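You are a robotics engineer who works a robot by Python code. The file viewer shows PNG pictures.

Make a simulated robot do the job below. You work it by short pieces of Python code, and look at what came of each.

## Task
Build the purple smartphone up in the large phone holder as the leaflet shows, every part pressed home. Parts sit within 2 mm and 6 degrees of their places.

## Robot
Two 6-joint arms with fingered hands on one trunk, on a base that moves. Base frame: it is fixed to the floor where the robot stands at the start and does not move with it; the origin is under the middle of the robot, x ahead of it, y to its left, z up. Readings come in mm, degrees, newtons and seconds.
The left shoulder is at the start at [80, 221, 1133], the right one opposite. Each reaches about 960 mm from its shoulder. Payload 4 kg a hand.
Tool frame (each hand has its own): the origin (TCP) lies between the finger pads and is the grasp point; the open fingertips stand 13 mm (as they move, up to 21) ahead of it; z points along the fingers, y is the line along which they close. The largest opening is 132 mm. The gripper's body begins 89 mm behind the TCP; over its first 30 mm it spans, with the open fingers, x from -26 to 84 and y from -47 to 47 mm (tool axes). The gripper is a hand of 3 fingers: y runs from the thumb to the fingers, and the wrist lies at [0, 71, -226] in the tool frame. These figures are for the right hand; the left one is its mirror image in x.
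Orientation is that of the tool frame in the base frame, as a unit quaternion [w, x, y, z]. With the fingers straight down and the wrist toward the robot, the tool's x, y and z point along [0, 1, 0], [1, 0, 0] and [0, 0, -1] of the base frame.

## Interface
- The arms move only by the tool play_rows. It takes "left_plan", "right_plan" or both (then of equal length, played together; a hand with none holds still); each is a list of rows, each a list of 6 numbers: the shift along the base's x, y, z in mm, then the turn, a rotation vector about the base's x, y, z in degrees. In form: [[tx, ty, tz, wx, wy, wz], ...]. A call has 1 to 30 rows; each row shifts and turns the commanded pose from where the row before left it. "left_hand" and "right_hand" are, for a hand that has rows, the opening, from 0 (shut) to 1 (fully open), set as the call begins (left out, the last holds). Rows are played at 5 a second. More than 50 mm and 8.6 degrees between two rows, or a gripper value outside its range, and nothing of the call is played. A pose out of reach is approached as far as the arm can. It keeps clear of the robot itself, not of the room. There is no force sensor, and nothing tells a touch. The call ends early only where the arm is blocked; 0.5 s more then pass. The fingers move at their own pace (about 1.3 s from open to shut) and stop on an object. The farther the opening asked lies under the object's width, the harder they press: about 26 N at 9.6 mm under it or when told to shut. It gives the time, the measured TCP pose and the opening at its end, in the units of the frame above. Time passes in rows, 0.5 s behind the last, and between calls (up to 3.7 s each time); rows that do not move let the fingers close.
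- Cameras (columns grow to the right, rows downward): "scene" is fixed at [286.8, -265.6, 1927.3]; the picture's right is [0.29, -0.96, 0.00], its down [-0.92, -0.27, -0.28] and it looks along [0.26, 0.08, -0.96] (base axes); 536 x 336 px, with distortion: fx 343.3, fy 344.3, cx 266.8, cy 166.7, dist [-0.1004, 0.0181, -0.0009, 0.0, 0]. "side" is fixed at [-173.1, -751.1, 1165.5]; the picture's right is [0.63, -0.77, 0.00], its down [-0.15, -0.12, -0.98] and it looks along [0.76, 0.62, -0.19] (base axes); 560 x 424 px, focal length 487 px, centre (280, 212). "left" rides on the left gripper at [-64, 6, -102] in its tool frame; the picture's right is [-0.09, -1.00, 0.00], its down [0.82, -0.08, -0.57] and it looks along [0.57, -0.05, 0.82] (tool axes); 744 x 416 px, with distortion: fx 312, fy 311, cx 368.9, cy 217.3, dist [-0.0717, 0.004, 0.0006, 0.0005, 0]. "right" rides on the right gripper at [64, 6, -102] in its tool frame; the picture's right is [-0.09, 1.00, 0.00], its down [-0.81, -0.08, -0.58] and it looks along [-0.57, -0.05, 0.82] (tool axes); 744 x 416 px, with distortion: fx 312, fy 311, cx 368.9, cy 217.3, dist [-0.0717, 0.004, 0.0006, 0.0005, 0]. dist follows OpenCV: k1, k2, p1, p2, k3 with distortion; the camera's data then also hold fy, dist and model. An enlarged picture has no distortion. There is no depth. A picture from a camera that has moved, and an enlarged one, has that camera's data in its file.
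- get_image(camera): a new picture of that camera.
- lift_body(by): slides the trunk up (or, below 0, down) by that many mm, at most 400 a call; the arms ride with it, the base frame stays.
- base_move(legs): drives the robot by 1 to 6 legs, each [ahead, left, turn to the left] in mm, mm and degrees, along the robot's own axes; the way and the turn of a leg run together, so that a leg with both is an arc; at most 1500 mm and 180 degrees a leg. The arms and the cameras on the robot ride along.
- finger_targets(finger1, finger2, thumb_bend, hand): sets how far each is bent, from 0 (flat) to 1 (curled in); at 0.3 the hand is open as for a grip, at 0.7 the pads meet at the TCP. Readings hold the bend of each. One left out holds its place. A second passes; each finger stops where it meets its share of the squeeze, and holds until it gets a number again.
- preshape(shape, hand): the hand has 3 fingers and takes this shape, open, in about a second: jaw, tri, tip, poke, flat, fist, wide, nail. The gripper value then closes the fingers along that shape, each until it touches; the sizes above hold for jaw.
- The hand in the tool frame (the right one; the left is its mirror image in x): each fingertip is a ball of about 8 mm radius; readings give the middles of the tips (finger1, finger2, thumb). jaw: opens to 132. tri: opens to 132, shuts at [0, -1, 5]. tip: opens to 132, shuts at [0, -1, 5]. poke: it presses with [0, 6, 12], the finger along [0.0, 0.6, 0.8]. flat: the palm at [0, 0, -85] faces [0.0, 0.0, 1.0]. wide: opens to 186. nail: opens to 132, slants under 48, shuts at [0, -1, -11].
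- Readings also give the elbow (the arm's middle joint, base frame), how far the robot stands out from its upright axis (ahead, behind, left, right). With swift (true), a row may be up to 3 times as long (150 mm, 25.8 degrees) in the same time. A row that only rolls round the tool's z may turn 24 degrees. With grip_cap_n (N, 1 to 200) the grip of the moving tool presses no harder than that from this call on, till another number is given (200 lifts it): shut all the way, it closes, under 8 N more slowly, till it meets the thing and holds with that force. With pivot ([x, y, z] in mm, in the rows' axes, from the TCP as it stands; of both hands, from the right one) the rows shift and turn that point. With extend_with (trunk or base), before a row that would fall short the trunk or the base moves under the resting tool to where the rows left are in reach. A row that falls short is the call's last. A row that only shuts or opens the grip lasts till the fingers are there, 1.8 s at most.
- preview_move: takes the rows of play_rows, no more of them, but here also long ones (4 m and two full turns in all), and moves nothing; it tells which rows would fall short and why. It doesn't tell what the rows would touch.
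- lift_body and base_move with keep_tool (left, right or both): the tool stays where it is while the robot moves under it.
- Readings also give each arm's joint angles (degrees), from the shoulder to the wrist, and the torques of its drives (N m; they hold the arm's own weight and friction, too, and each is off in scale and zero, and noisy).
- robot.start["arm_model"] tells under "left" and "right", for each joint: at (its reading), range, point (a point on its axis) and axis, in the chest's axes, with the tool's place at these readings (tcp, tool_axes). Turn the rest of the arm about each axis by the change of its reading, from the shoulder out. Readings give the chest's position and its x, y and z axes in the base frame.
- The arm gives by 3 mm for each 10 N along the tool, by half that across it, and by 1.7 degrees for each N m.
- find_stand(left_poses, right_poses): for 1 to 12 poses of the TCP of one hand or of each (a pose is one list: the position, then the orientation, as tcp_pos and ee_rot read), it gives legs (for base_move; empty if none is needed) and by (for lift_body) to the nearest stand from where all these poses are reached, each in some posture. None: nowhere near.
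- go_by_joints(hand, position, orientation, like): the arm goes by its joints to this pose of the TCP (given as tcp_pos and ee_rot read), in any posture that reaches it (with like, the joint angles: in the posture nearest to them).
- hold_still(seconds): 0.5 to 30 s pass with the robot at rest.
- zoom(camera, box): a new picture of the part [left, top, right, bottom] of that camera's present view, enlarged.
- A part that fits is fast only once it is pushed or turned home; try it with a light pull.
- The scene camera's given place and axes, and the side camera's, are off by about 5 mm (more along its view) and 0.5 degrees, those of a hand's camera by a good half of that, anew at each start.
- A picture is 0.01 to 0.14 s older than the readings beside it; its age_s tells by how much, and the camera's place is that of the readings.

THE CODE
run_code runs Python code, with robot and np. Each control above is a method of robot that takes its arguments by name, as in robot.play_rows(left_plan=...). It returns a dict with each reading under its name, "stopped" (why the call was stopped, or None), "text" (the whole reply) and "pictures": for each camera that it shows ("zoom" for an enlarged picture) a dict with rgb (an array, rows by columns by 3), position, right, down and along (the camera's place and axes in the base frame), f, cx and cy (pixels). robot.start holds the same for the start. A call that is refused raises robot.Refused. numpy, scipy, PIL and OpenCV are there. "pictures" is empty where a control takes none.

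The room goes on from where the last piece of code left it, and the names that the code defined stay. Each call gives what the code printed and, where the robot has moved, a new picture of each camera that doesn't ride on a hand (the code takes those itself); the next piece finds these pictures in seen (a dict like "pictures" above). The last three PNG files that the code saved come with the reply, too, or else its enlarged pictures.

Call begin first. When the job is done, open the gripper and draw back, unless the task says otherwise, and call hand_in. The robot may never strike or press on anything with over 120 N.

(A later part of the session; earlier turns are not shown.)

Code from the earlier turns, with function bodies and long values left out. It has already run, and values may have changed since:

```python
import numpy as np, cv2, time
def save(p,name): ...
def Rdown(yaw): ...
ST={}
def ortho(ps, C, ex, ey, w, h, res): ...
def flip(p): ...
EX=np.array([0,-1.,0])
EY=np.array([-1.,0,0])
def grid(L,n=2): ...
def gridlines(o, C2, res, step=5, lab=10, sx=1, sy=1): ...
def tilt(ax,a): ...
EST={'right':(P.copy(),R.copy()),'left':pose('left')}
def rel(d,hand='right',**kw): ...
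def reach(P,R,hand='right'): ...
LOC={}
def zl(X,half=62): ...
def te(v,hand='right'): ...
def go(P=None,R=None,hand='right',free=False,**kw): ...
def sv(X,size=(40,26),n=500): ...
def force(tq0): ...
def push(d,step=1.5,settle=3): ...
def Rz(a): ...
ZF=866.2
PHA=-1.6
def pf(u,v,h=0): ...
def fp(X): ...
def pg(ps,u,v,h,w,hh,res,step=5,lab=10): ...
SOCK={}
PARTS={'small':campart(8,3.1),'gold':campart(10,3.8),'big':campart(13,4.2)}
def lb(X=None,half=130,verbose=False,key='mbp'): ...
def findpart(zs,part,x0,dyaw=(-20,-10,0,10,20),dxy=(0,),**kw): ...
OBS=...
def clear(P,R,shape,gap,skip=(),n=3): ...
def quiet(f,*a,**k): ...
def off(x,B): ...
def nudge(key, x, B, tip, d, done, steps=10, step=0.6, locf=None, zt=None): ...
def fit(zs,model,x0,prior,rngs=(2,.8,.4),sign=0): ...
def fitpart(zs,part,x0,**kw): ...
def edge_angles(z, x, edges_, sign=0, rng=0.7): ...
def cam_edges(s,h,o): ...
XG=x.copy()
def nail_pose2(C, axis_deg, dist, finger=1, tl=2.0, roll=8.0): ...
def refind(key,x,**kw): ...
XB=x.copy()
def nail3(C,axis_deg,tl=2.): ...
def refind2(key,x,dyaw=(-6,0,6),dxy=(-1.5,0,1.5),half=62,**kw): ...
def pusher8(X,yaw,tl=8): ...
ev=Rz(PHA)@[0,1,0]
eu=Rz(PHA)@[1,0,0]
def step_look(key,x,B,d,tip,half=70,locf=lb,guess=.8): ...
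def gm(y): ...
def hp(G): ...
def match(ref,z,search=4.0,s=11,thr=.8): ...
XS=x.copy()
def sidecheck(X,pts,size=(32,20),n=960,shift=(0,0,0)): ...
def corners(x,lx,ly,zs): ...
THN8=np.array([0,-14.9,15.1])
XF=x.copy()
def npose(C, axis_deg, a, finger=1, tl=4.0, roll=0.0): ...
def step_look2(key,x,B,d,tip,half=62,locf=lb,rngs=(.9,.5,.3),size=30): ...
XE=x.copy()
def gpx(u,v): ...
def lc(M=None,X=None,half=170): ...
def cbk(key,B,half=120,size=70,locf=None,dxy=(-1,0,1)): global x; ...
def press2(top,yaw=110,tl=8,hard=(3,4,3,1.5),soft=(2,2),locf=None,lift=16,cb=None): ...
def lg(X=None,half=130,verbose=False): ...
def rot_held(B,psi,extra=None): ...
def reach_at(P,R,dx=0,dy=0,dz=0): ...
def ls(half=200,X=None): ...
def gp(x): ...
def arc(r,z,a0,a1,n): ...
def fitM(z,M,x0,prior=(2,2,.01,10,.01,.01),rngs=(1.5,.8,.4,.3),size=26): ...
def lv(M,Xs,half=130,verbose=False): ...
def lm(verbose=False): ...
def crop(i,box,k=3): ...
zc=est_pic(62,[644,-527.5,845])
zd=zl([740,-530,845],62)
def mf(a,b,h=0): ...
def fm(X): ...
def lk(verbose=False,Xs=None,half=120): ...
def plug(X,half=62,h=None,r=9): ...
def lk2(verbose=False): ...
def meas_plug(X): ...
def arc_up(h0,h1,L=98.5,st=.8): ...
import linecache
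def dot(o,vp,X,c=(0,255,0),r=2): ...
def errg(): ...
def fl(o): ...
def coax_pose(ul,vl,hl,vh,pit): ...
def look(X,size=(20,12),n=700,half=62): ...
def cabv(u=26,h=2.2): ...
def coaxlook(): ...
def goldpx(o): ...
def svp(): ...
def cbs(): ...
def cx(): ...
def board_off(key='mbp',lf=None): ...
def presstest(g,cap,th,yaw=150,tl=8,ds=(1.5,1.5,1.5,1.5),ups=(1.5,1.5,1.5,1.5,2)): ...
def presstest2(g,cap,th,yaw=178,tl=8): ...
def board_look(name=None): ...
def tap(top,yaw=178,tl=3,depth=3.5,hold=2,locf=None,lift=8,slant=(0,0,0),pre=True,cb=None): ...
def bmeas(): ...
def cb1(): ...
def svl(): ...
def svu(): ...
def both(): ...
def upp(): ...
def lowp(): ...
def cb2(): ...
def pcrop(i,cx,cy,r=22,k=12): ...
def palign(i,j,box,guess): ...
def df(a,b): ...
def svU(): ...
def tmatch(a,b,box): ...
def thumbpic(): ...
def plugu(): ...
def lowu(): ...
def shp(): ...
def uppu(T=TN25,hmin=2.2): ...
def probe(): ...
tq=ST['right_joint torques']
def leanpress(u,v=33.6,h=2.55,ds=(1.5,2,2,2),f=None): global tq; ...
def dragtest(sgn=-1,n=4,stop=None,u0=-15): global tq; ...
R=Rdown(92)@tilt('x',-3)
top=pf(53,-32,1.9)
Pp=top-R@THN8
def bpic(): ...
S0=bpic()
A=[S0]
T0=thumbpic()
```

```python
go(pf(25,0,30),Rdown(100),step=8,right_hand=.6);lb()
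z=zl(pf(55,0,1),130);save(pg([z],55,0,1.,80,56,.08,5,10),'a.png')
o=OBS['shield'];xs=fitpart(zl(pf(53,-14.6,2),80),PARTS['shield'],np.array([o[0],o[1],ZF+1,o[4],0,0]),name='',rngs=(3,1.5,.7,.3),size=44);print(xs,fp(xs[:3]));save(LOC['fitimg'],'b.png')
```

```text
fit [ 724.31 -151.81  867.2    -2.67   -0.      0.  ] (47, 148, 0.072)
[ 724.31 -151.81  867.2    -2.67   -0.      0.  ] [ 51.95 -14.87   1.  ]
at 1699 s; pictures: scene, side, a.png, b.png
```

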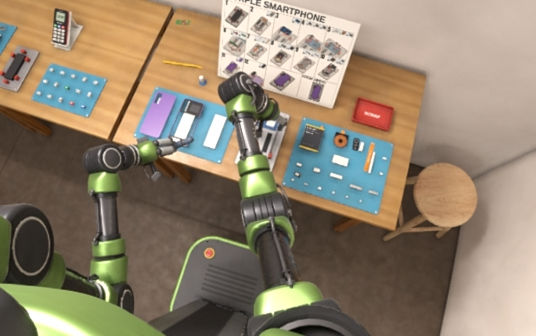

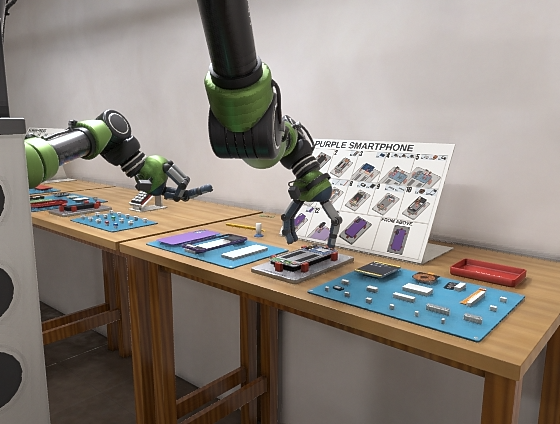

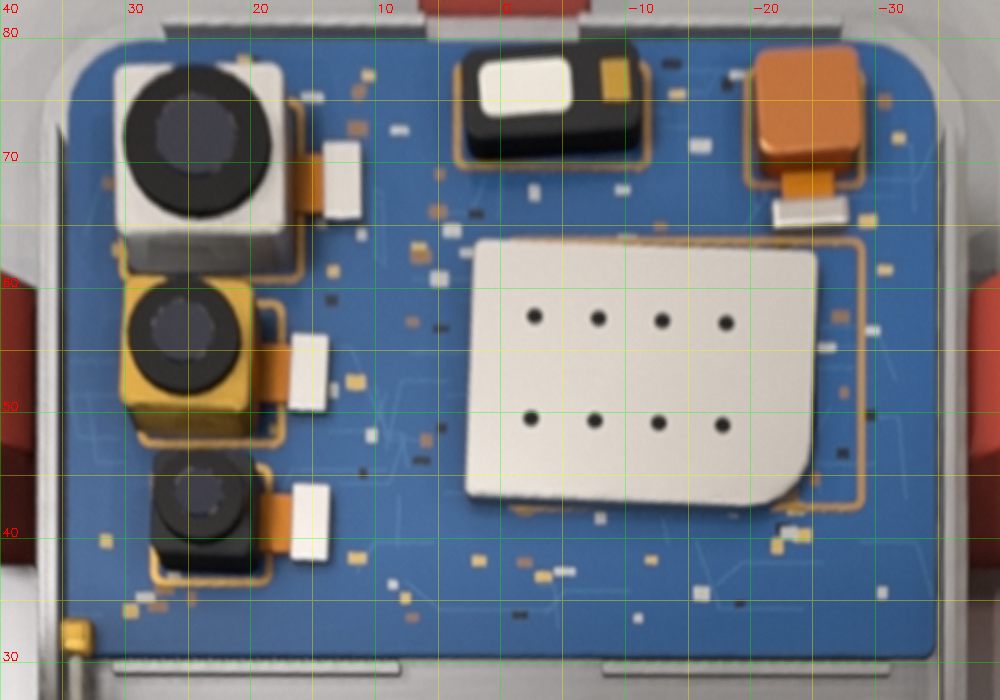

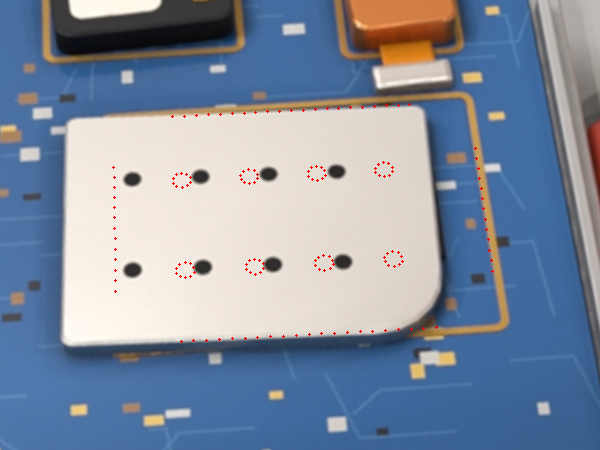

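```python
import re
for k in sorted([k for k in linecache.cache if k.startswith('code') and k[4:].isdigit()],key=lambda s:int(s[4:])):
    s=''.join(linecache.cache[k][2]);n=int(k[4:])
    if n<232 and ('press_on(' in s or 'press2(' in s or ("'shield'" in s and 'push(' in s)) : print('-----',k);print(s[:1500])
print({k:PARTS[k] for k in ('gold','shield')})
save(pg([z],55,0,1.,80,56,.08,5,10),'a.png')
```

```text
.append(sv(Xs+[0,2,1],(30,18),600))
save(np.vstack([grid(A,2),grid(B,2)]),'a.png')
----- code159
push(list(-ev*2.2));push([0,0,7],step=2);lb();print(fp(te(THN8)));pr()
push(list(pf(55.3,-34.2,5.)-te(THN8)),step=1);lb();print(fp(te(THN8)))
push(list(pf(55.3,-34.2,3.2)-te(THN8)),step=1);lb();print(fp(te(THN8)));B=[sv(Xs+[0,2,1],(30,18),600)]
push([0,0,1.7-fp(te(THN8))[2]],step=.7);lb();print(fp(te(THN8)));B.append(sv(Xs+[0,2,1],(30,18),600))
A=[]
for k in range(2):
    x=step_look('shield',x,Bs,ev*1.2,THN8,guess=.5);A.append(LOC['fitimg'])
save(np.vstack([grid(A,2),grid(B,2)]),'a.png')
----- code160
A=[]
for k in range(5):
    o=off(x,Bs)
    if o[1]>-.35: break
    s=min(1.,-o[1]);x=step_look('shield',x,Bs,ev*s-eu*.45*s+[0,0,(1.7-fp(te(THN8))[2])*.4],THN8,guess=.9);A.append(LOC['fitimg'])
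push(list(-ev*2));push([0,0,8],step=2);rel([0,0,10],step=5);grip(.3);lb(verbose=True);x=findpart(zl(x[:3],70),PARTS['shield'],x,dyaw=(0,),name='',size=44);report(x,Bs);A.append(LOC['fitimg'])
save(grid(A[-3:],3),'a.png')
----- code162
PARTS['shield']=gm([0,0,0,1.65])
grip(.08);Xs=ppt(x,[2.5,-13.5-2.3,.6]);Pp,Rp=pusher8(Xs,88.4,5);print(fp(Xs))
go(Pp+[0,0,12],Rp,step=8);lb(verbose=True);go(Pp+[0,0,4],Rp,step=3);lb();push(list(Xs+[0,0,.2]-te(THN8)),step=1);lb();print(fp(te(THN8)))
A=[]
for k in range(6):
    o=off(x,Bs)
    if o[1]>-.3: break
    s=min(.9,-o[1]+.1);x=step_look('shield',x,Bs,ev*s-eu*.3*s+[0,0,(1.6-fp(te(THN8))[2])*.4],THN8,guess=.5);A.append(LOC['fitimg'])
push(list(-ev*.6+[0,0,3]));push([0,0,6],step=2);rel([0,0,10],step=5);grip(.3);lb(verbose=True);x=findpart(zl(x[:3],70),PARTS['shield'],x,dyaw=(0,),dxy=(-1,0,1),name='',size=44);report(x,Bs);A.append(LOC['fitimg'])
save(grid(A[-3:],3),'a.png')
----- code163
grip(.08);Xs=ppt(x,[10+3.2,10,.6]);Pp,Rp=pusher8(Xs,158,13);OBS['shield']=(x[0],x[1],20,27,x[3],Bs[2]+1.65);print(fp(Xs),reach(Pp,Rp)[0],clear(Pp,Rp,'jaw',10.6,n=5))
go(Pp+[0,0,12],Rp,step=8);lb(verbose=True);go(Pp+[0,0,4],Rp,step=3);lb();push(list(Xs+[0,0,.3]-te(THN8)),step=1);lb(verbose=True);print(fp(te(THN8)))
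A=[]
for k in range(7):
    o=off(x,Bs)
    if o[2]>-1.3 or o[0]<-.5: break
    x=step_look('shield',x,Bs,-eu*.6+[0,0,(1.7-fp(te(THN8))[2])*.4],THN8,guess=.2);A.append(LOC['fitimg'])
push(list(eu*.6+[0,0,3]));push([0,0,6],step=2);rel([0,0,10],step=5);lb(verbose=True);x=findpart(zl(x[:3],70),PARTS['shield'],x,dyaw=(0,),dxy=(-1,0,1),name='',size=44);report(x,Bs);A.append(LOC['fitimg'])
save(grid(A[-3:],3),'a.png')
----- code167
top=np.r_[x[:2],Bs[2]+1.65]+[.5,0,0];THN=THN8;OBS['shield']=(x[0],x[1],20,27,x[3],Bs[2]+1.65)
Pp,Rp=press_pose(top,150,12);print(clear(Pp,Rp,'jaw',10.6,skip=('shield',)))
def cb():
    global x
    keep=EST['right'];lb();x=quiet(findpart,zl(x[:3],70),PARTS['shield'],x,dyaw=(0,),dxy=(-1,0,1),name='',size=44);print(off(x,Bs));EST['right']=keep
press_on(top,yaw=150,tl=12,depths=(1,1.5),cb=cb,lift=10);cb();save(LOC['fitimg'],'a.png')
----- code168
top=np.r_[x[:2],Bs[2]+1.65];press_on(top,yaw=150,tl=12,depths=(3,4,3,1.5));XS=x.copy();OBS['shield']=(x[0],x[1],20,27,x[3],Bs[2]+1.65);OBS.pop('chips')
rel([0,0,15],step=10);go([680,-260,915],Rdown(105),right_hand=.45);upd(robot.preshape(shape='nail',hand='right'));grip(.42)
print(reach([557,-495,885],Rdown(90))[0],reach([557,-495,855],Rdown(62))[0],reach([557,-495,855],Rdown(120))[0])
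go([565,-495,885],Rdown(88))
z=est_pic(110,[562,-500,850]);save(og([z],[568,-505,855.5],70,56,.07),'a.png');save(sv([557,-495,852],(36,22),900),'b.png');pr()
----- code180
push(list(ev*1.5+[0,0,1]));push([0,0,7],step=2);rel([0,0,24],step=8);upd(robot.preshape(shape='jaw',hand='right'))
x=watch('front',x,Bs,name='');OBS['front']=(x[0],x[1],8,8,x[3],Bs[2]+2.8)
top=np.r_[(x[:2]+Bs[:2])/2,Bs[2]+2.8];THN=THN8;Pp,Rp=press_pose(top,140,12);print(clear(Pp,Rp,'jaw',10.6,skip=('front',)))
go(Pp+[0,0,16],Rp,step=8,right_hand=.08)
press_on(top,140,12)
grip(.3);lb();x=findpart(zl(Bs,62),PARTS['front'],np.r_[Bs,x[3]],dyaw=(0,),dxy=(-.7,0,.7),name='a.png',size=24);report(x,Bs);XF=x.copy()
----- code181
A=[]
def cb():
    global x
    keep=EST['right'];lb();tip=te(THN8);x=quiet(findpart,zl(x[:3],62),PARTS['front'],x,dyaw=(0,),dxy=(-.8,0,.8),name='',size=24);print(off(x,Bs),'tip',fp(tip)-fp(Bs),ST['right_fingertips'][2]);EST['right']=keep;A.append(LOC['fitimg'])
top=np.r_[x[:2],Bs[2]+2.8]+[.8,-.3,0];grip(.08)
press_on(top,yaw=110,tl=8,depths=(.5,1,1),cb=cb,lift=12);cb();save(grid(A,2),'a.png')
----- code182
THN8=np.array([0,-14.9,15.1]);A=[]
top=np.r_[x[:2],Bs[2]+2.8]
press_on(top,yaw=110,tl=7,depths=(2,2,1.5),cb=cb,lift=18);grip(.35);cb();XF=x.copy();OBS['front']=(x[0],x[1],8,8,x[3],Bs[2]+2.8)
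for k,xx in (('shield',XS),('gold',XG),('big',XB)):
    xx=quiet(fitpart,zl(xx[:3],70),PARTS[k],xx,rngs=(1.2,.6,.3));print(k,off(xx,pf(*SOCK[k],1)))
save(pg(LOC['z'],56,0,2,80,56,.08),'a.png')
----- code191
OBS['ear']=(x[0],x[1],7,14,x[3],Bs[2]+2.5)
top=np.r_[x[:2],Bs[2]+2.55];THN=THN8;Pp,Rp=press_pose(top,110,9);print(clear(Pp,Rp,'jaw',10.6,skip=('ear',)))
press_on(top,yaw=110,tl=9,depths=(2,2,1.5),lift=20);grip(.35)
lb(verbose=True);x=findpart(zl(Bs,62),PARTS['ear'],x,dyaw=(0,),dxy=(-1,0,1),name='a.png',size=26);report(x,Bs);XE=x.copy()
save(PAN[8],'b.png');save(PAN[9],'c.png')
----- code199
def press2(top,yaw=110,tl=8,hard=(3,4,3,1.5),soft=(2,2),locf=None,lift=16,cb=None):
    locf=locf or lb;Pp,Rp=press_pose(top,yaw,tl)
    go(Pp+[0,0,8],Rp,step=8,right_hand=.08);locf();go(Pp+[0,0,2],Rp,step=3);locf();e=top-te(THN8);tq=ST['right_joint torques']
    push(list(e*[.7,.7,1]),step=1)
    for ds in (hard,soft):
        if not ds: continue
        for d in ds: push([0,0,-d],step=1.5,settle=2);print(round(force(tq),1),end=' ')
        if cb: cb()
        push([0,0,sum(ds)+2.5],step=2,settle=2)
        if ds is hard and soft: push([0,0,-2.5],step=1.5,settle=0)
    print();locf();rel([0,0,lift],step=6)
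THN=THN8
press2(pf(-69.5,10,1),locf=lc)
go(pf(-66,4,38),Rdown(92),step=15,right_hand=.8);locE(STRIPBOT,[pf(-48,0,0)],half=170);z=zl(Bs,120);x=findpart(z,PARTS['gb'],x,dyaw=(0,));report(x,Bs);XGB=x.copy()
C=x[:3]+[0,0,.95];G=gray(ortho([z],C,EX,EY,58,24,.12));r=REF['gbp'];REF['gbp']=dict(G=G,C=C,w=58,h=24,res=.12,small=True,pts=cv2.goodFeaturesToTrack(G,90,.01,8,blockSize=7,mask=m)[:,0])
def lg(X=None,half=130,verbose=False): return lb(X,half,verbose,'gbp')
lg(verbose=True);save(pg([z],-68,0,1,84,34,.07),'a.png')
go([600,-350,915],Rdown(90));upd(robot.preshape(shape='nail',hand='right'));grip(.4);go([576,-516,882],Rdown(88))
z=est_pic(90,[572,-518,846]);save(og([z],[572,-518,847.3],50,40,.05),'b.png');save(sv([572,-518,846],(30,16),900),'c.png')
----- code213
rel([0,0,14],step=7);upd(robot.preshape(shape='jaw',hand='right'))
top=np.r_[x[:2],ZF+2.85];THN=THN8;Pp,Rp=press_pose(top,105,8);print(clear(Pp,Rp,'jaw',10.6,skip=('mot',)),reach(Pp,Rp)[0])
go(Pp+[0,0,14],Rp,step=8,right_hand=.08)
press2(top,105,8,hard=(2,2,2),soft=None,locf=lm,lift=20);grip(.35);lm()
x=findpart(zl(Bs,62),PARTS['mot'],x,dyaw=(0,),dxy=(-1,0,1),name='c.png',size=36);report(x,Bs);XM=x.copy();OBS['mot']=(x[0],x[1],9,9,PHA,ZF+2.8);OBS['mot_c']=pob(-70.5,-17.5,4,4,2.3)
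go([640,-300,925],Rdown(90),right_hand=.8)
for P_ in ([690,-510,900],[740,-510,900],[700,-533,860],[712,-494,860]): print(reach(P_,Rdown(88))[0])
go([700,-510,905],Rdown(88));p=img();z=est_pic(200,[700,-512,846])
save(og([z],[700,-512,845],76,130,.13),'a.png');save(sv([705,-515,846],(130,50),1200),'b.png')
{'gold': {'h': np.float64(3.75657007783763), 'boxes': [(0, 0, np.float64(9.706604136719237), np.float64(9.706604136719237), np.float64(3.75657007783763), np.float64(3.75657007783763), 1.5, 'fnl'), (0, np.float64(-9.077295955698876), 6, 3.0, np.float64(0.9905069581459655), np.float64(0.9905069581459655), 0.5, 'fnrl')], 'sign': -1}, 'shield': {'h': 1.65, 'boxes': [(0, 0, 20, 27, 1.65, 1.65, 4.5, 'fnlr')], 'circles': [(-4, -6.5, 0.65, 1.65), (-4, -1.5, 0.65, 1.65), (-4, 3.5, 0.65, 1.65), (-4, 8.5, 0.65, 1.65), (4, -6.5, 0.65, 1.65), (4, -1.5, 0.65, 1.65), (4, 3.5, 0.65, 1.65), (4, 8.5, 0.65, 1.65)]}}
at 1699 s; pictures: a.png
```

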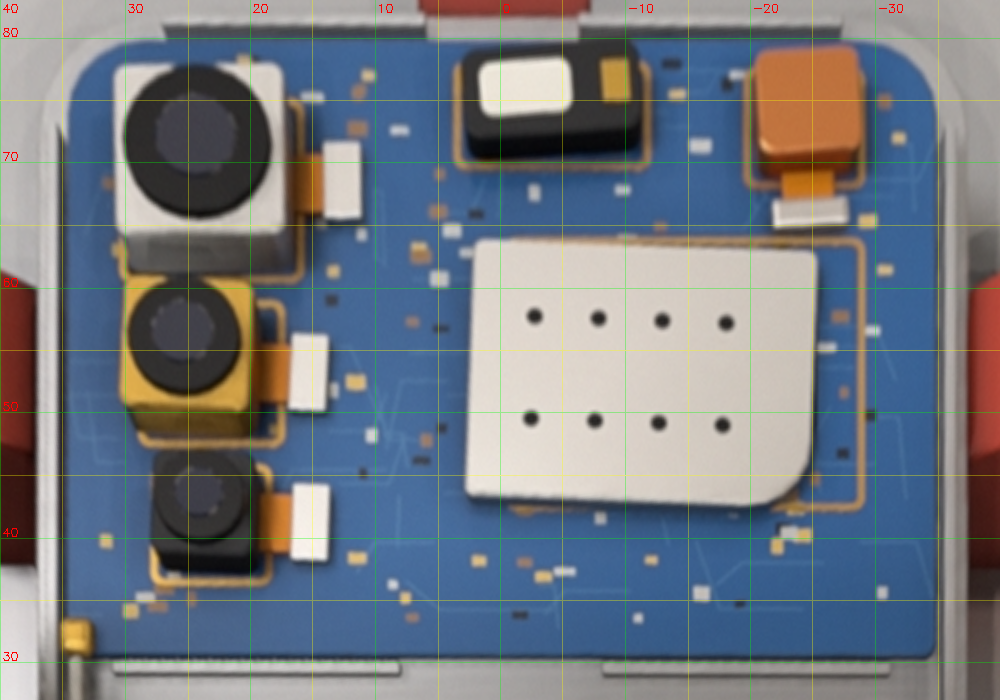

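```python
print(SOCK)
def boardcheck(show=True):
    global XS,XG,XB,XF,XE,XSM
    lb();out={};L=[]
    for k,nm in (('small','XSM'),('gold','XG'),('big','XB'),('shield','XS'),('front','XF'),('ear','XE')):
        B_=pf(*SOCK[k],1);x0=globals().get(nm,np.r_[B_,PHA,0,0])
        xx=quiet(findpart,zl(x0[:3],75 if k=='shield' else 62),PARTS[k],x0,dyaw=(0,),dxy=(-1,0,1),name='',size=44 if k=='shield' else 26);print(k,off(xx,B_).round(2));globals()[nm]=xx;L.append(cv2.resize(LOC['fitimg'],(480,320)))
    if show: save(grid(L,3),'b.png')
XS=np.r_[pf(52.4,-11.2,1),PHA-2,0,0];XG=XG+np.r_[ev*1.2,0,0,0]
boardcheck()
```

```text
{'big': array([67.79, 23.08]), 'gold': array([53.16, 23.09]), 'small': array([41.05, 23.1 ]), 'ear': array([73.81, -4.16]), 'front': array([ 72.8 , -24.32]), 'shield': array([ 53.13, -14.73]), 'gb': array([-69.5,   7.3])}
small [ 0.15 -0.04 -1.7 ]
gold [-0.1   1.27 -2.91]
big [-0.14  0.03  0.98]
shield [-0.95  3.55 -2.01]
front [-0.15  0.08  3.31]
ear [0.13 0.05 3.64]
at 1699 s; pictures: b.png
```

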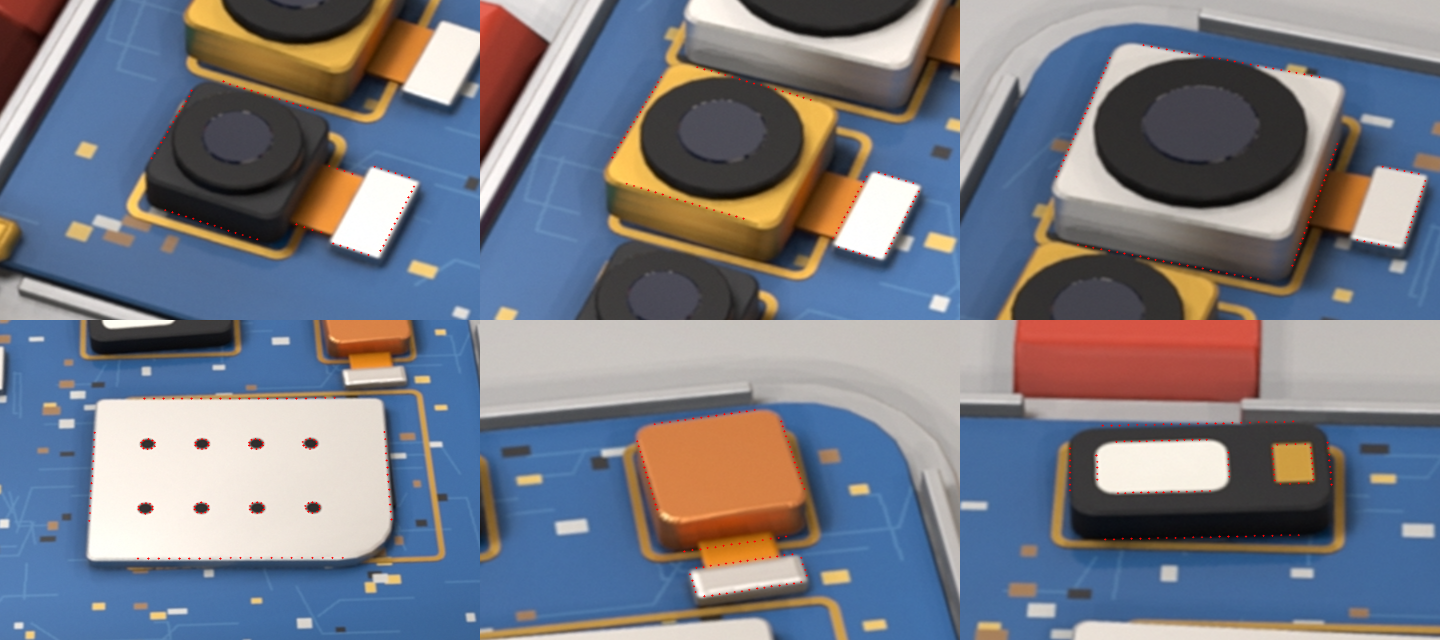

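```python
print(OBS['gold'],OBS['big'],OBS['big_l'])
BG=pf(*SOCK['gold'],1);top=np.r_[XG[:2],OBS['gold'][5]];print(fp(top))
R=Rdown(178.4)@tilt('x',-3);Pp=top-eu*.7-R@THN8;print(clear(Pp,R,'jaw',10.5,skip=('gold',),n=4))
go(Pp+[0,0,12],R,step=8,astep=8,right_hand=.08);lb();go(Pp+[0,0,3],R,step=4);lb()
CM=dict(h=1,boxes=[PARTS['gold']['boxes'][1]],sign=-1)
def gl():
    global XG
    keep=EST['right'];EST['right']=(keep[0]+[0,0,max(0,top[2]-.5-te(THN8)[2])],keep[1]);lb();t=fp(te(THN8));z=zl(pf(53,14,2),62);o=ortho([z],pf(53,14,2),Rz(PHA)@EX,Rz(PHA)@EY,12,12,.04);A.append(gridlines(o,(14,53),.04,1,5,-1,-1));EST['right']=keep;print(t,round(force(tq),1))
A=[];tq=ST['right_joint torques'];gl();push(list((top-eu*.7-te(THN8))*[.7,.7,1]+[0,0,.8]),step=1);gl()
for d in (.7,.7,.7,.8,1.2): push([0,0,-d],step=1,settle=1);gl()
push([0,0,3],step=1,settle=1);push([0,0,3.5],step=.8,settle=2);gl()
save(grid(A,4),'a.png')
```

```text
(np.float64(726.4674098395892), np.float64(-113.82505618189792), 9.7, 9.7, np.float64(-5.401764835763977), 872.5) (np.float64(741.0186336312423), np.float64(-114.29650912028106), 13, 13, -1.6, np.float64(871.4000000000001)) (np.float64(741.0186336312423), np.float64(-114.29650912028106), 9, 11.3, -1.6, np.float64(872.5))
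[53.06 24.36  6.3 ]
[(4.8, 'small', 'th'), (5.4, 'board', 'thn'), (5.9, 'wallL', 'f2n'), (6.3, 'big_l2', 'th')]
[52.37 24.95  9.3 ] 0.0
[52.87 24.35  6.83] 1.8
[52.8  24.33  6.8 ] 0.5
[52.75 24.43  6.14] -0.1
[52.86 24.77  5.49] 1.5
[52.74 24.23  6.07] 4.8
[52.81 24.18  5.54] 5.7
[52.53 24.09  9.01] 0.6
at 1710 s; pictures: scene, side, a.png
```

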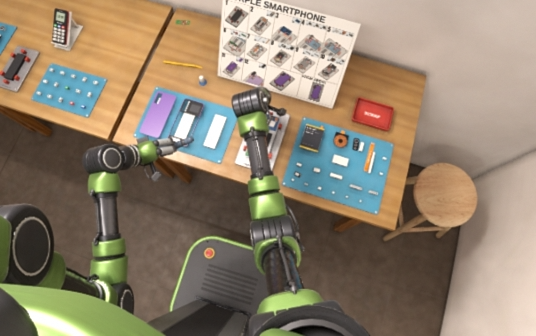

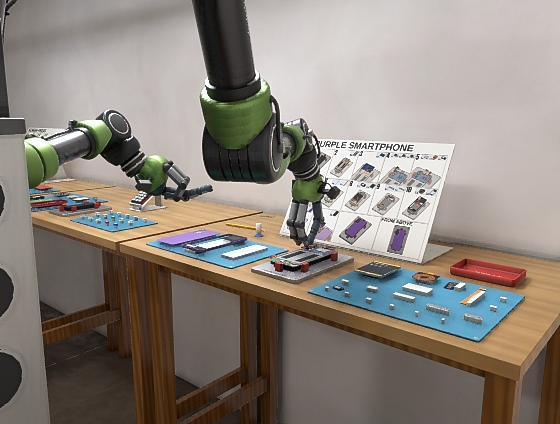

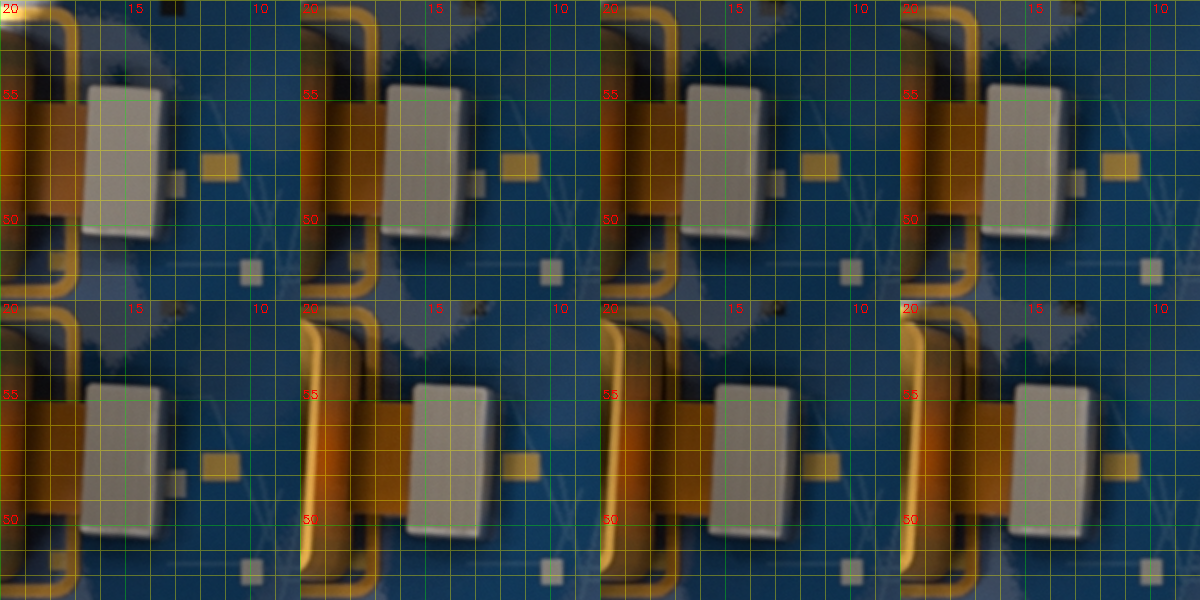

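```python
BS=pf(*SOCK['shield'],1);OBS['shield']=(XS[0],XS[1],20,27,XS[3],ZF+2.65);top=np.r_[XS[:2],ZF+2.65]-eu*.7
R=Rdown(178.4)@tilt('x',-3);Pp=top-R@THN8;print(clear(Pp,R,'jaw',10.5,skip=('shield',),n=4))
lb();rel([0,0,6],step=6);go(Pp+[0,0,12],R,step=8);lb();go(Pp+[0,0,2.5],R,step=4);lb()
def sl(d=(0,0,0)):
    global XS
    keep=EST['right'];EST['right']=(keep[0]+[0,0,max(0,top[2]-.3-te(THN8)[2])],keep[1]);lb();t=fp(te(THN8))
    XS=quiet(findpart,zl(XS[:3],100),PARTS['shield'],XS+np.r_[np.array(d)*.5,0,0,0],dyaw=(0,),dxy=(-.7,0,.7),name='',size=44);A.append(LOC['fitimg']);EST['right']=keep;o=off(XS,BS);print(t,round(force(tq),1),o.round(2));return o
A=[];tq=ST['right_joint torques'];o=sl();push(list((top-te(THN8))*[.7,.7,1]),step=1);push([0,0,-.5]);o=sl()
for k in range(6):
    if o[1]<1.1: break
    d=-ev*.7+eu*.2;push(list(d),step=.7,settle=1);o=sl(d)
save(grid(A[-2:],2),'a.png')
```

```text
[(1.7, 'board', 'thn'), (2.7, 'floor', 'thn'), (8.0, 'wallR', 'f1n'), (13.5, 'ear', 'th')]
[ 51.43 -11.12   4.97] 0.0 [-0.97  3.31 -2.28]
[ 50.67 -11.05   3.  ] 1.4 [-1.89  3.27 -2.58]
[ 50.89 -11.75   3.06] 1.7 [-1.68  2.88 -2.43]
[ 51.69 -12.42   2.69] 0.1 [-0.61  2.31 -2.41]
[ 51.59 -12.9    3.28] 1.0 [-0.56  1.95 -2.85]
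[ 52.16 -14.3    2.92] 2.9 [-0.16  0.47 -3.04]
at 1720 s; pictures: scene, side, a.png
```

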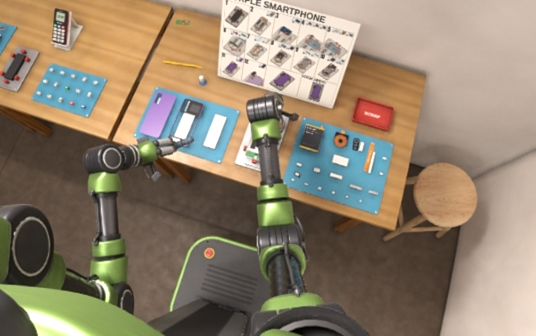

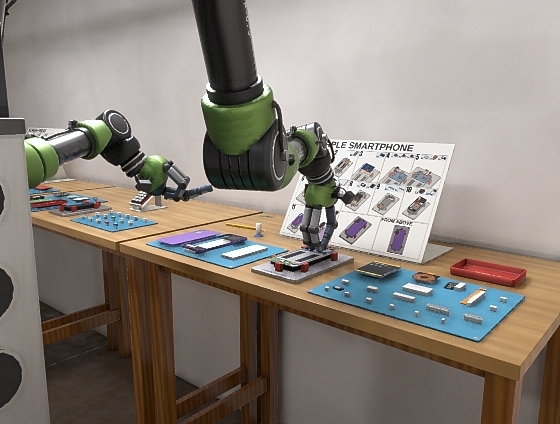

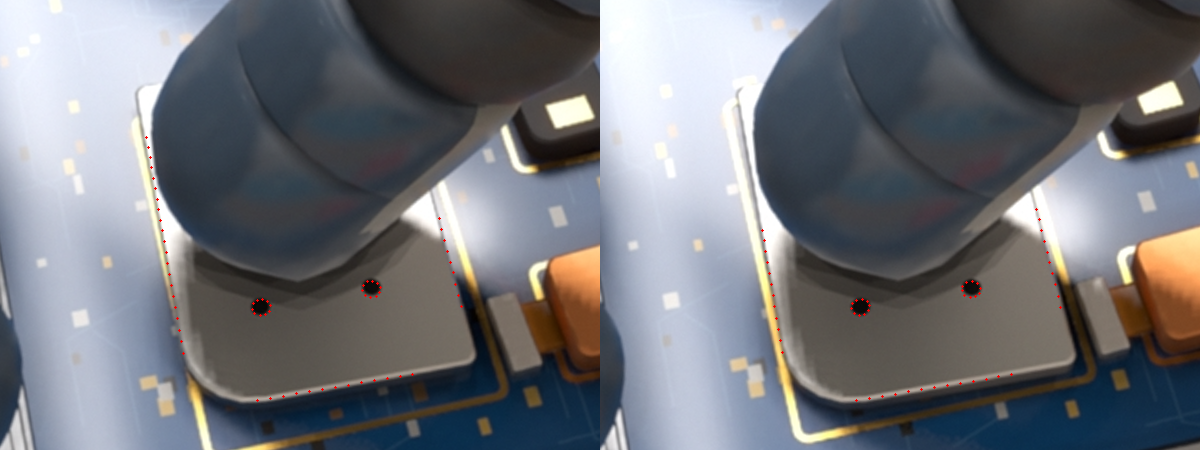

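```python
push([0,0,3],step=1,settle=3);o=sl();lb();top=np.r_[XS[:2],ZF+2.65]-eu*.7;tq=ST['right_joint torques']
push(list((top-te(THN8))*[.7,.7,1]),step=1);o=sl()
for d in (1,1,1.5): push(list(-eu*.15*d+[0,0,-d]),step=1,settle=0);o=sl()
push(list(eu*.3+[0,0,2]),step=1,settle=0);push([0,0,4],step=.8,settle=2);o=sl()
lb();rel([0,0,10],step=6);go(pf(25,0,30),Rdown(100),step=8,astep=8,right_hand=.6);boardcheck();OBS['shield']=(XS[0],XS[1],20,27,XS[3],ZF+2.65)
```

```text
[ 51.76 -14.77   4.84] -1.5 [-0.02 -0.06 -3.18]
[ 52.15 -14.45   3.16] 2.2 [-0.03 -0.06 -2.87]
[ 51.92 -14.45   2.94] 1.7 [ 0.02 -0.06 -3.05]
[ 52.19 -14.41   2.69] 3.4 [-0.04 -0.06 -2.93]
[ 52.57 -14.42   2.51] 5.0 [-0.02 -0.07 -2.8 ]
[ 52.14 -14.07   5.12] -0.3 [-0.04  0.04 -2.66]
small [ 0.15 -0.02 -1.53]
gold [-0.03  0.1  -2.98]
big [-0.17  0.04  0.98]
shield [ 0.03  0.04 -2.08]
front [-0.13  0.06  3.31]
ear [0.2  0.04 3.39]
at 1731 s; pictures: scene, side, b.png
```

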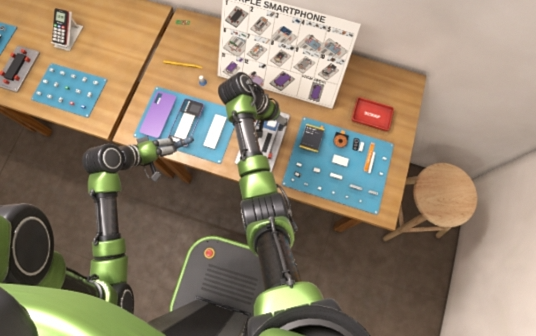

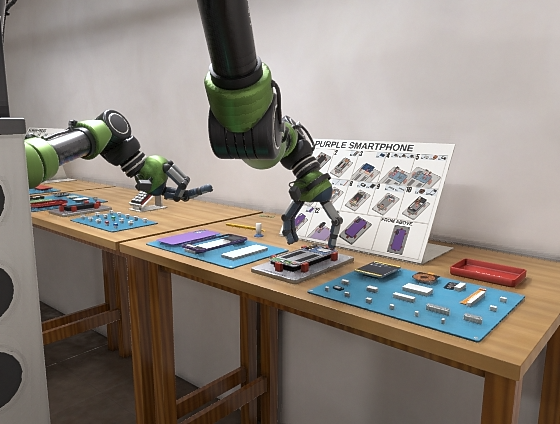

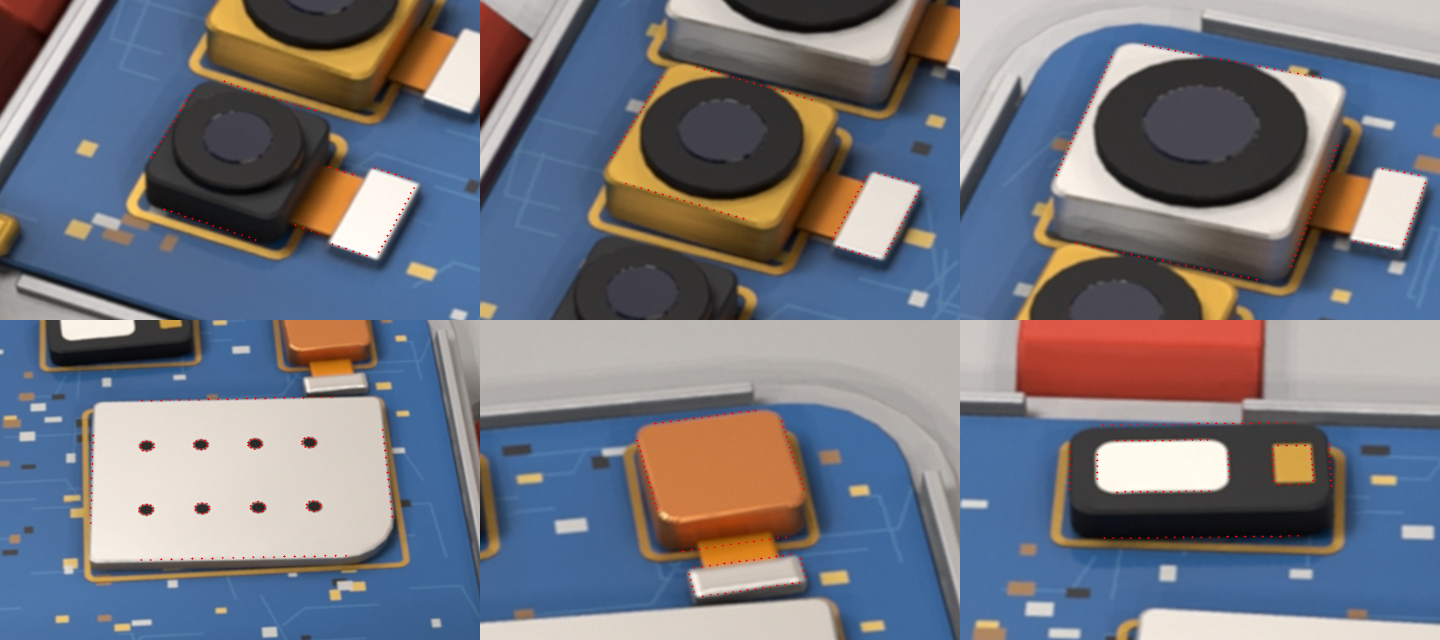

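```python
A=[];leanpress(-10,34.3,2.6,ds=(1,1,1.5,2));save(grid(A,6),'a.png')
```

```text
nail [-10.58  33.93   5.26] plug 31.9 33.72 F 0.0
nail [-10.41  34.1    2.05] plug 32.16 33.9 F 3.5
nail [-9.8  33.97  2.46] plug 32.1 33.88 F 6.9
nail [-9.66 34.12  1.87] plug 32.08 33.84 F 7.3
nail [-9.67 34.24  1.49] plug 32.12 33.86 F 10.6
nail [-10.52  34.43   4.3 ] plug 32.18 33.92 F 0.1
at 1746 s; pictures: scene, side, a.png
```

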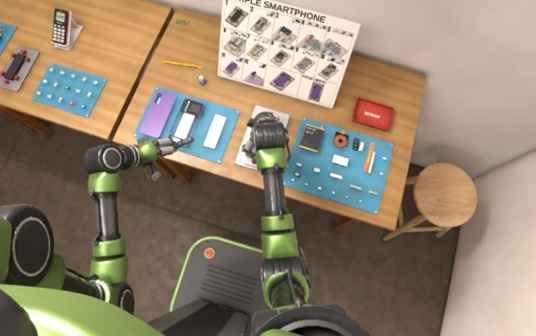

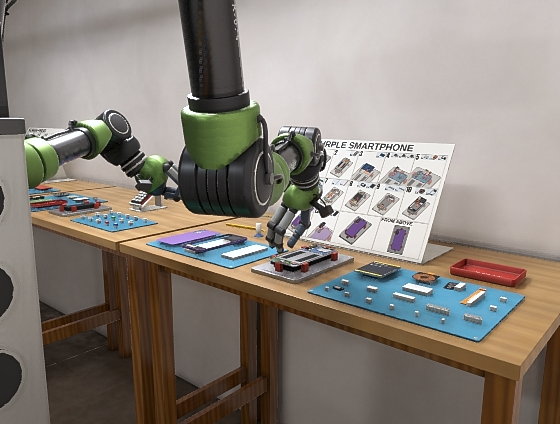

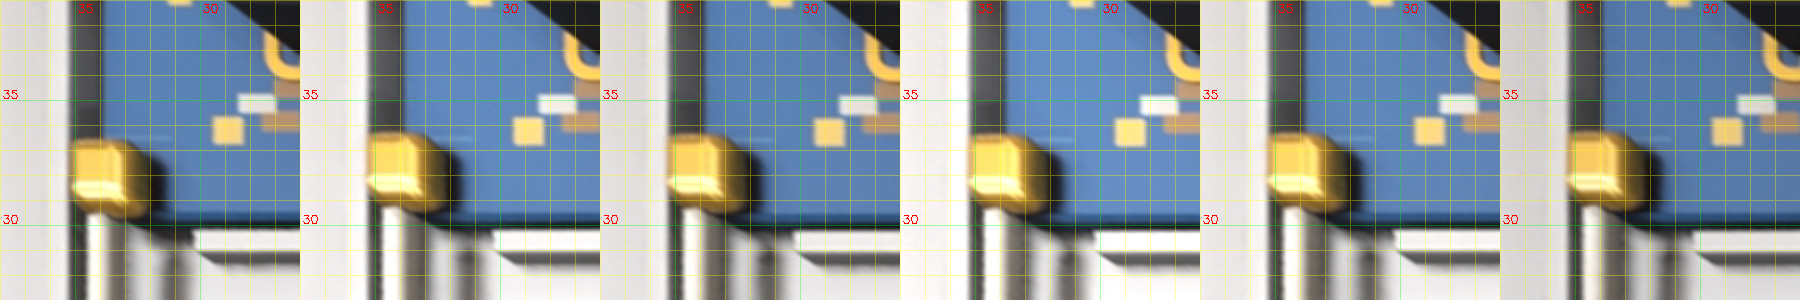

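```python
R=Rdown(178.4)@tilt('x',-2);top=pf(-64.9,33.0,2.2);Pp=top-R@THN8;print(clear(Pp,R,'jaw',10.5,n=4))
rel([0,0,6],step=6);go(Pp+[0,0,12],R,step=10,astep=5,right_hand=.08);lg();go(Pp+[0,0,2.5],R,step=4);lg();print(fp(te(THN8)))
def upg(hmin=2.0):
    keep=EST['right'];EST['right']=(keep[0]+[0,0,max(0,hmin-fp(te(THN8))[2])],keep[1]);lg();t=fp(te(THN8));A.append(gridlines(plugu(),(32,32),.035,1,5,-1,-1));EST['right']=keep;print(t,round(force(tq),1))
A=[];tq=ST['right_joint torques'];upg();B=[sv(pf(-64,33,2.5),(12,8),400)]
push(list((top-te(THN8))*[.7,.7,1]),step=1);upg();B.append(sv(pf(-64,33,2.5),(12,8),400))
for d in (1.3,1.3,1.5): push(list(-eu*.18*d+[0,0,-d]),step=1.5,settle=0);upg()
B.append(sv(pf(-64,33,2.5),(12,8),400))
push(list(eu*.5+[0,0,2.5]),step=1.2,settle=0);push([0,0,4],step=.8,settle=2);upg()
save(grid(A,6),'a.png');save(grid(B,3),'b.png')
```

```text
[(0.3, 'wallL', 'thn'), (1.3, 'gb', 'thn'), (2.3, 'floor', 'thn'), (2.7, 'cl3', 'thn')]
[-64.75  33.32   4.73]
[-64.74  33.32   4.72] 0.0
[-64.58  32.89   2.39] -0.9
[-64.61  33.17   2.35] 0.8
[-64.53  33.18   1.99] 1.5
[-64.44  33.19   1.74] 7.2
[-64.92  32.54   4.39] -1.7
at 1755 s; pictures: scene, side, a.png, b.png
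```

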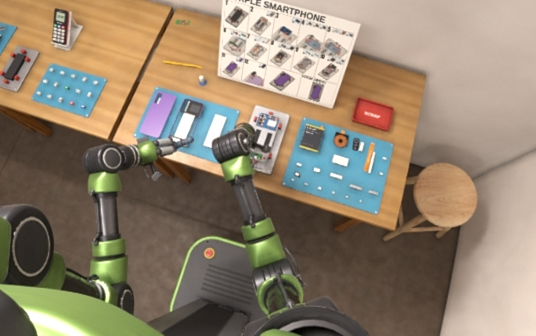

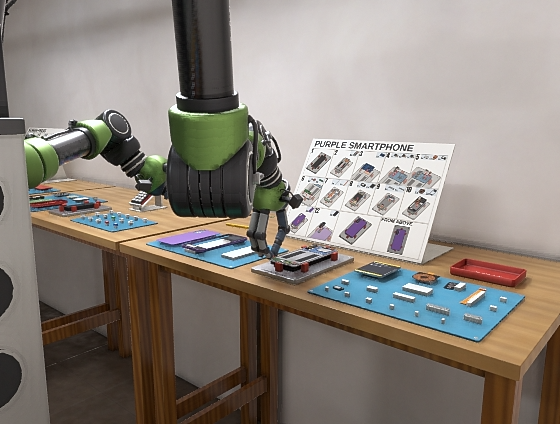

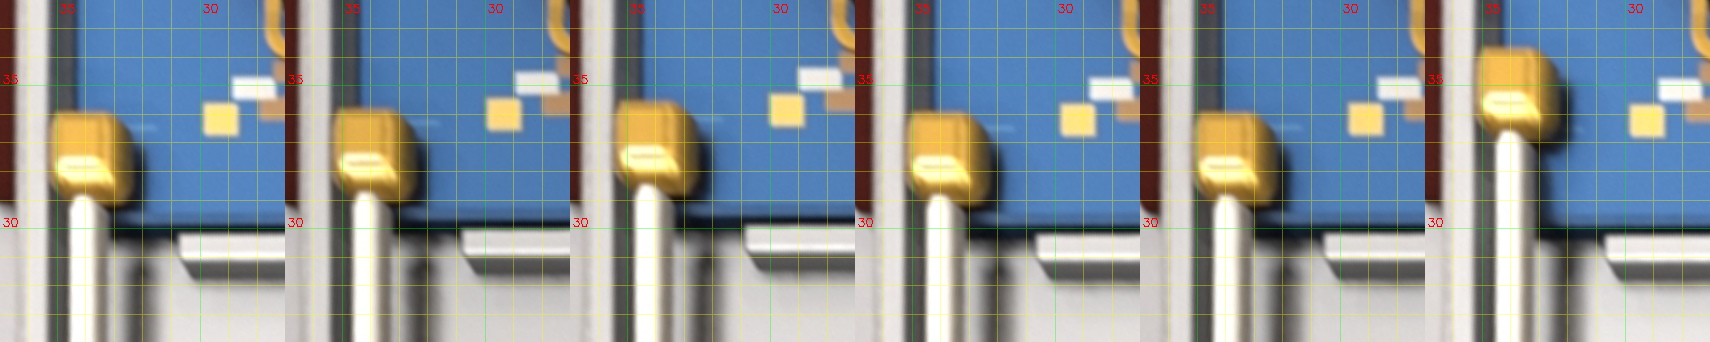

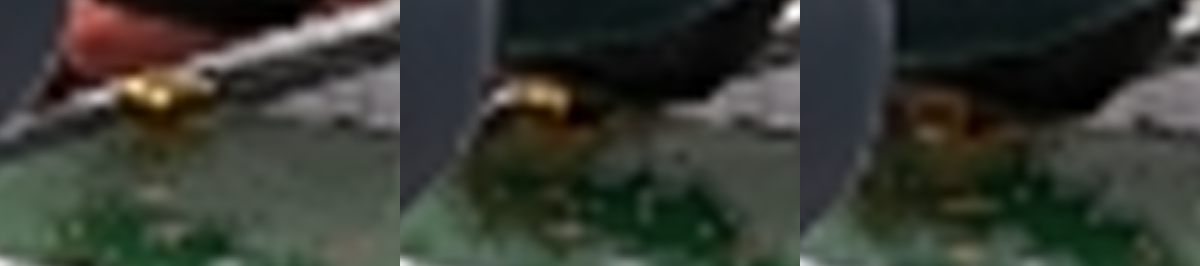

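```python
import os,glob
fs=sorted(glob.glob('*.png'));print(len(fs),fs[:3],fs[-12:]);print([f for f in os.listdir('.') if not f.endswith('.png')][:10])
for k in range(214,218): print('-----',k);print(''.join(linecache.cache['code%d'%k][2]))
lg();rel([0,0,14],step=7)
R=Rdown(178.4)@tilt('y',-35);P=pf(22,25,26);print(reach(P,R)[0],clear(P,R,'jaw',80,n=2))
go(P,R,step=10,astep=6,right_hand=.6);ls()
o=look(pf(33,34,1.6),(10,6),1000);save(o,'a.png');print(np.degrees(np.arcsin(-LOC['vp']['along'][2])))
```

```text
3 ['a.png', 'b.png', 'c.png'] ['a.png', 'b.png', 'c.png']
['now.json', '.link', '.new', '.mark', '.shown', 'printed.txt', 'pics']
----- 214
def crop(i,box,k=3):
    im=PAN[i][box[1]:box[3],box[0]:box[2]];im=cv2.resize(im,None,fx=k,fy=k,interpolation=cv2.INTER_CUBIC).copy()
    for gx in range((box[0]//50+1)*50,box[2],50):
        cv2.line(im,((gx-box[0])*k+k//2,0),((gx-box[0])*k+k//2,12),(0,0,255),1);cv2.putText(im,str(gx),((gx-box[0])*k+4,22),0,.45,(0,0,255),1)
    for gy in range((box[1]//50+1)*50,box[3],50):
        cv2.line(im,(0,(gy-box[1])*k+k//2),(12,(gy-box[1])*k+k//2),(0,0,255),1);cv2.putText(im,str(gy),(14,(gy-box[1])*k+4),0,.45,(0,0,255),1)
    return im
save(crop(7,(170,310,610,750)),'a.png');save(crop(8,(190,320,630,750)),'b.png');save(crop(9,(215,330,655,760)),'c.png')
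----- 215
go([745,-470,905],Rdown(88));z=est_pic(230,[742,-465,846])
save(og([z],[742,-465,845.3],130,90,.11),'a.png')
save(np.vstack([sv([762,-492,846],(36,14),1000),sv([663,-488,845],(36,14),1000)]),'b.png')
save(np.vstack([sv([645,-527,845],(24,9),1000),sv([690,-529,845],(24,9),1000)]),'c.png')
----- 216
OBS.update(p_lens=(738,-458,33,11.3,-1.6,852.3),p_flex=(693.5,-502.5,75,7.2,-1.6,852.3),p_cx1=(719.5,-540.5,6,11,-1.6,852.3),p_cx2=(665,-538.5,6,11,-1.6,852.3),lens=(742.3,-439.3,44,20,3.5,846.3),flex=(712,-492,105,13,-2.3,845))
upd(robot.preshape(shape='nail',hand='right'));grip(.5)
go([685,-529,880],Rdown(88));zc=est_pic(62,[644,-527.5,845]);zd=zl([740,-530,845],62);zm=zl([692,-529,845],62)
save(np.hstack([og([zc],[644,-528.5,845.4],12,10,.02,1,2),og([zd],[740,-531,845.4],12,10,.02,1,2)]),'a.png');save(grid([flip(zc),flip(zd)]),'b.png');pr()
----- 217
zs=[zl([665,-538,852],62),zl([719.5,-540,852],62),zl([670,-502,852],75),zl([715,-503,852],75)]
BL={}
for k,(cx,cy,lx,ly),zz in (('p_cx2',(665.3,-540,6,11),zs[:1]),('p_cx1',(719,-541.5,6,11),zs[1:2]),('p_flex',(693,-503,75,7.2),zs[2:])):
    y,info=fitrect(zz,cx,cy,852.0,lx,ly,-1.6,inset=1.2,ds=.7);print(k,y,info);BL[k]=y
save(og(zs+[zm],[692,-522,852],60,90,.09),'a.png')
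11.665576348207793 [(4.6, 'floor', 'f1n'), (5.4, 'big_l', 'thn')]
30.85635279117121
at 1759 s; pictures: scene, side, a.png
```

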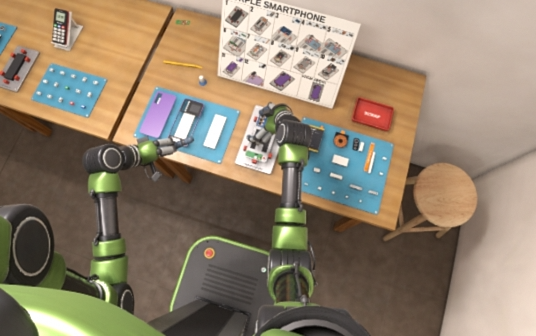

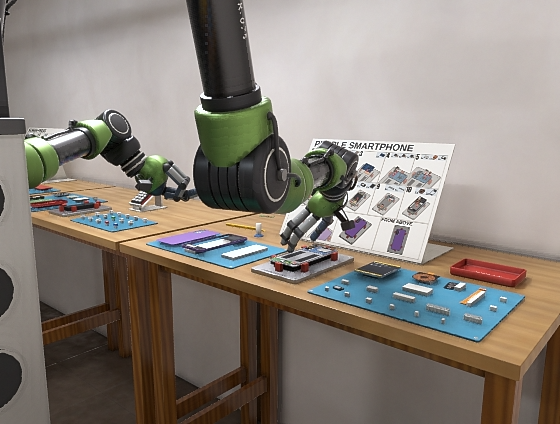

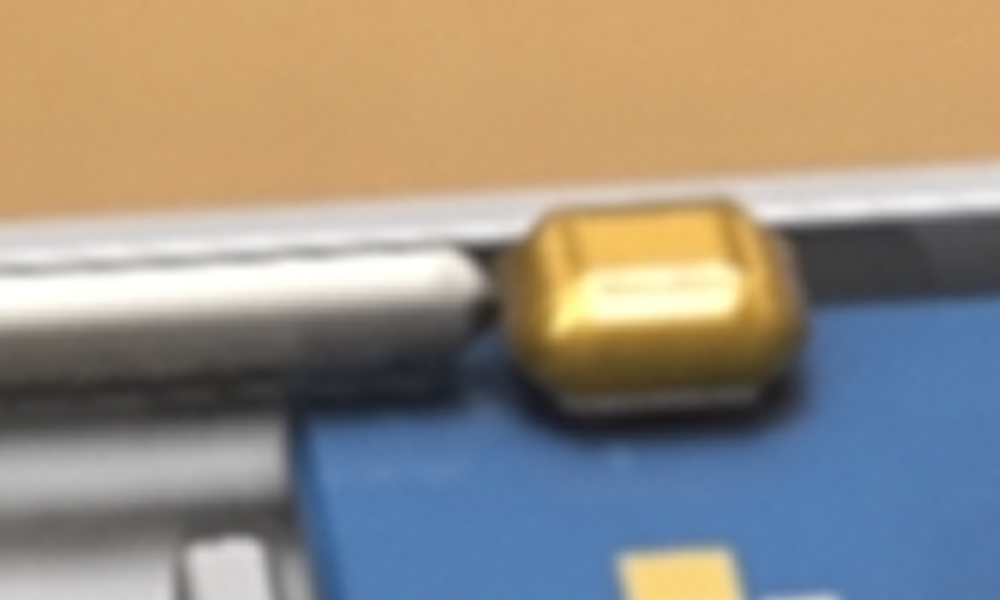

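```python
def lookz(z,X,size=(8,6),n=640):
    X=np.array(X,float);cam=np.array(z['position']);d=X-cam;d/=np.linalg.norm(d);ex=np.cross(d,[0,0,1.]);ex/=np.linalg.norm(ex);ey=np.cross(d,ex);print('depression',round(np.degrees(np.arcsin(-d[2])),1),'azimuth',round(np.degrees(np.arctan2(d[1],d[0])),1),'dist',np.linalg.norm(X-cam).round())
    return ortho(z,X,ex,ey,size[0],size[1],size[0]/n)
o1=lookz(zd,[739.2,-530.7,845]);o2=lookz(zc,[645.2,-528.3,845])
rel([0,0,10],step=6);go(pf(-20,34,22),Rdown(92),step=10,astep=6,right_hand=.5);lm()
o3=lookz(zl(pf(34,34,1.6),62),pf(34,33.8,1.6));o4=lookz(zl(pf(-62,34,1.6),62),pf(-61.5,33.6,1.6))
save(grid([o1,o2,o3,o4],2),'a.png')
```

```text
depression 49.1 azimuth -4.2 dist 177.0
depression 80.4 azimuth -15.5 dist 136.0
depression 45.7 azimuth -2.8 dist 166.0
depression 80.3 azimuth -9.3 dist 120.0
at 1764 s; pictures: scene, side, a.png
```

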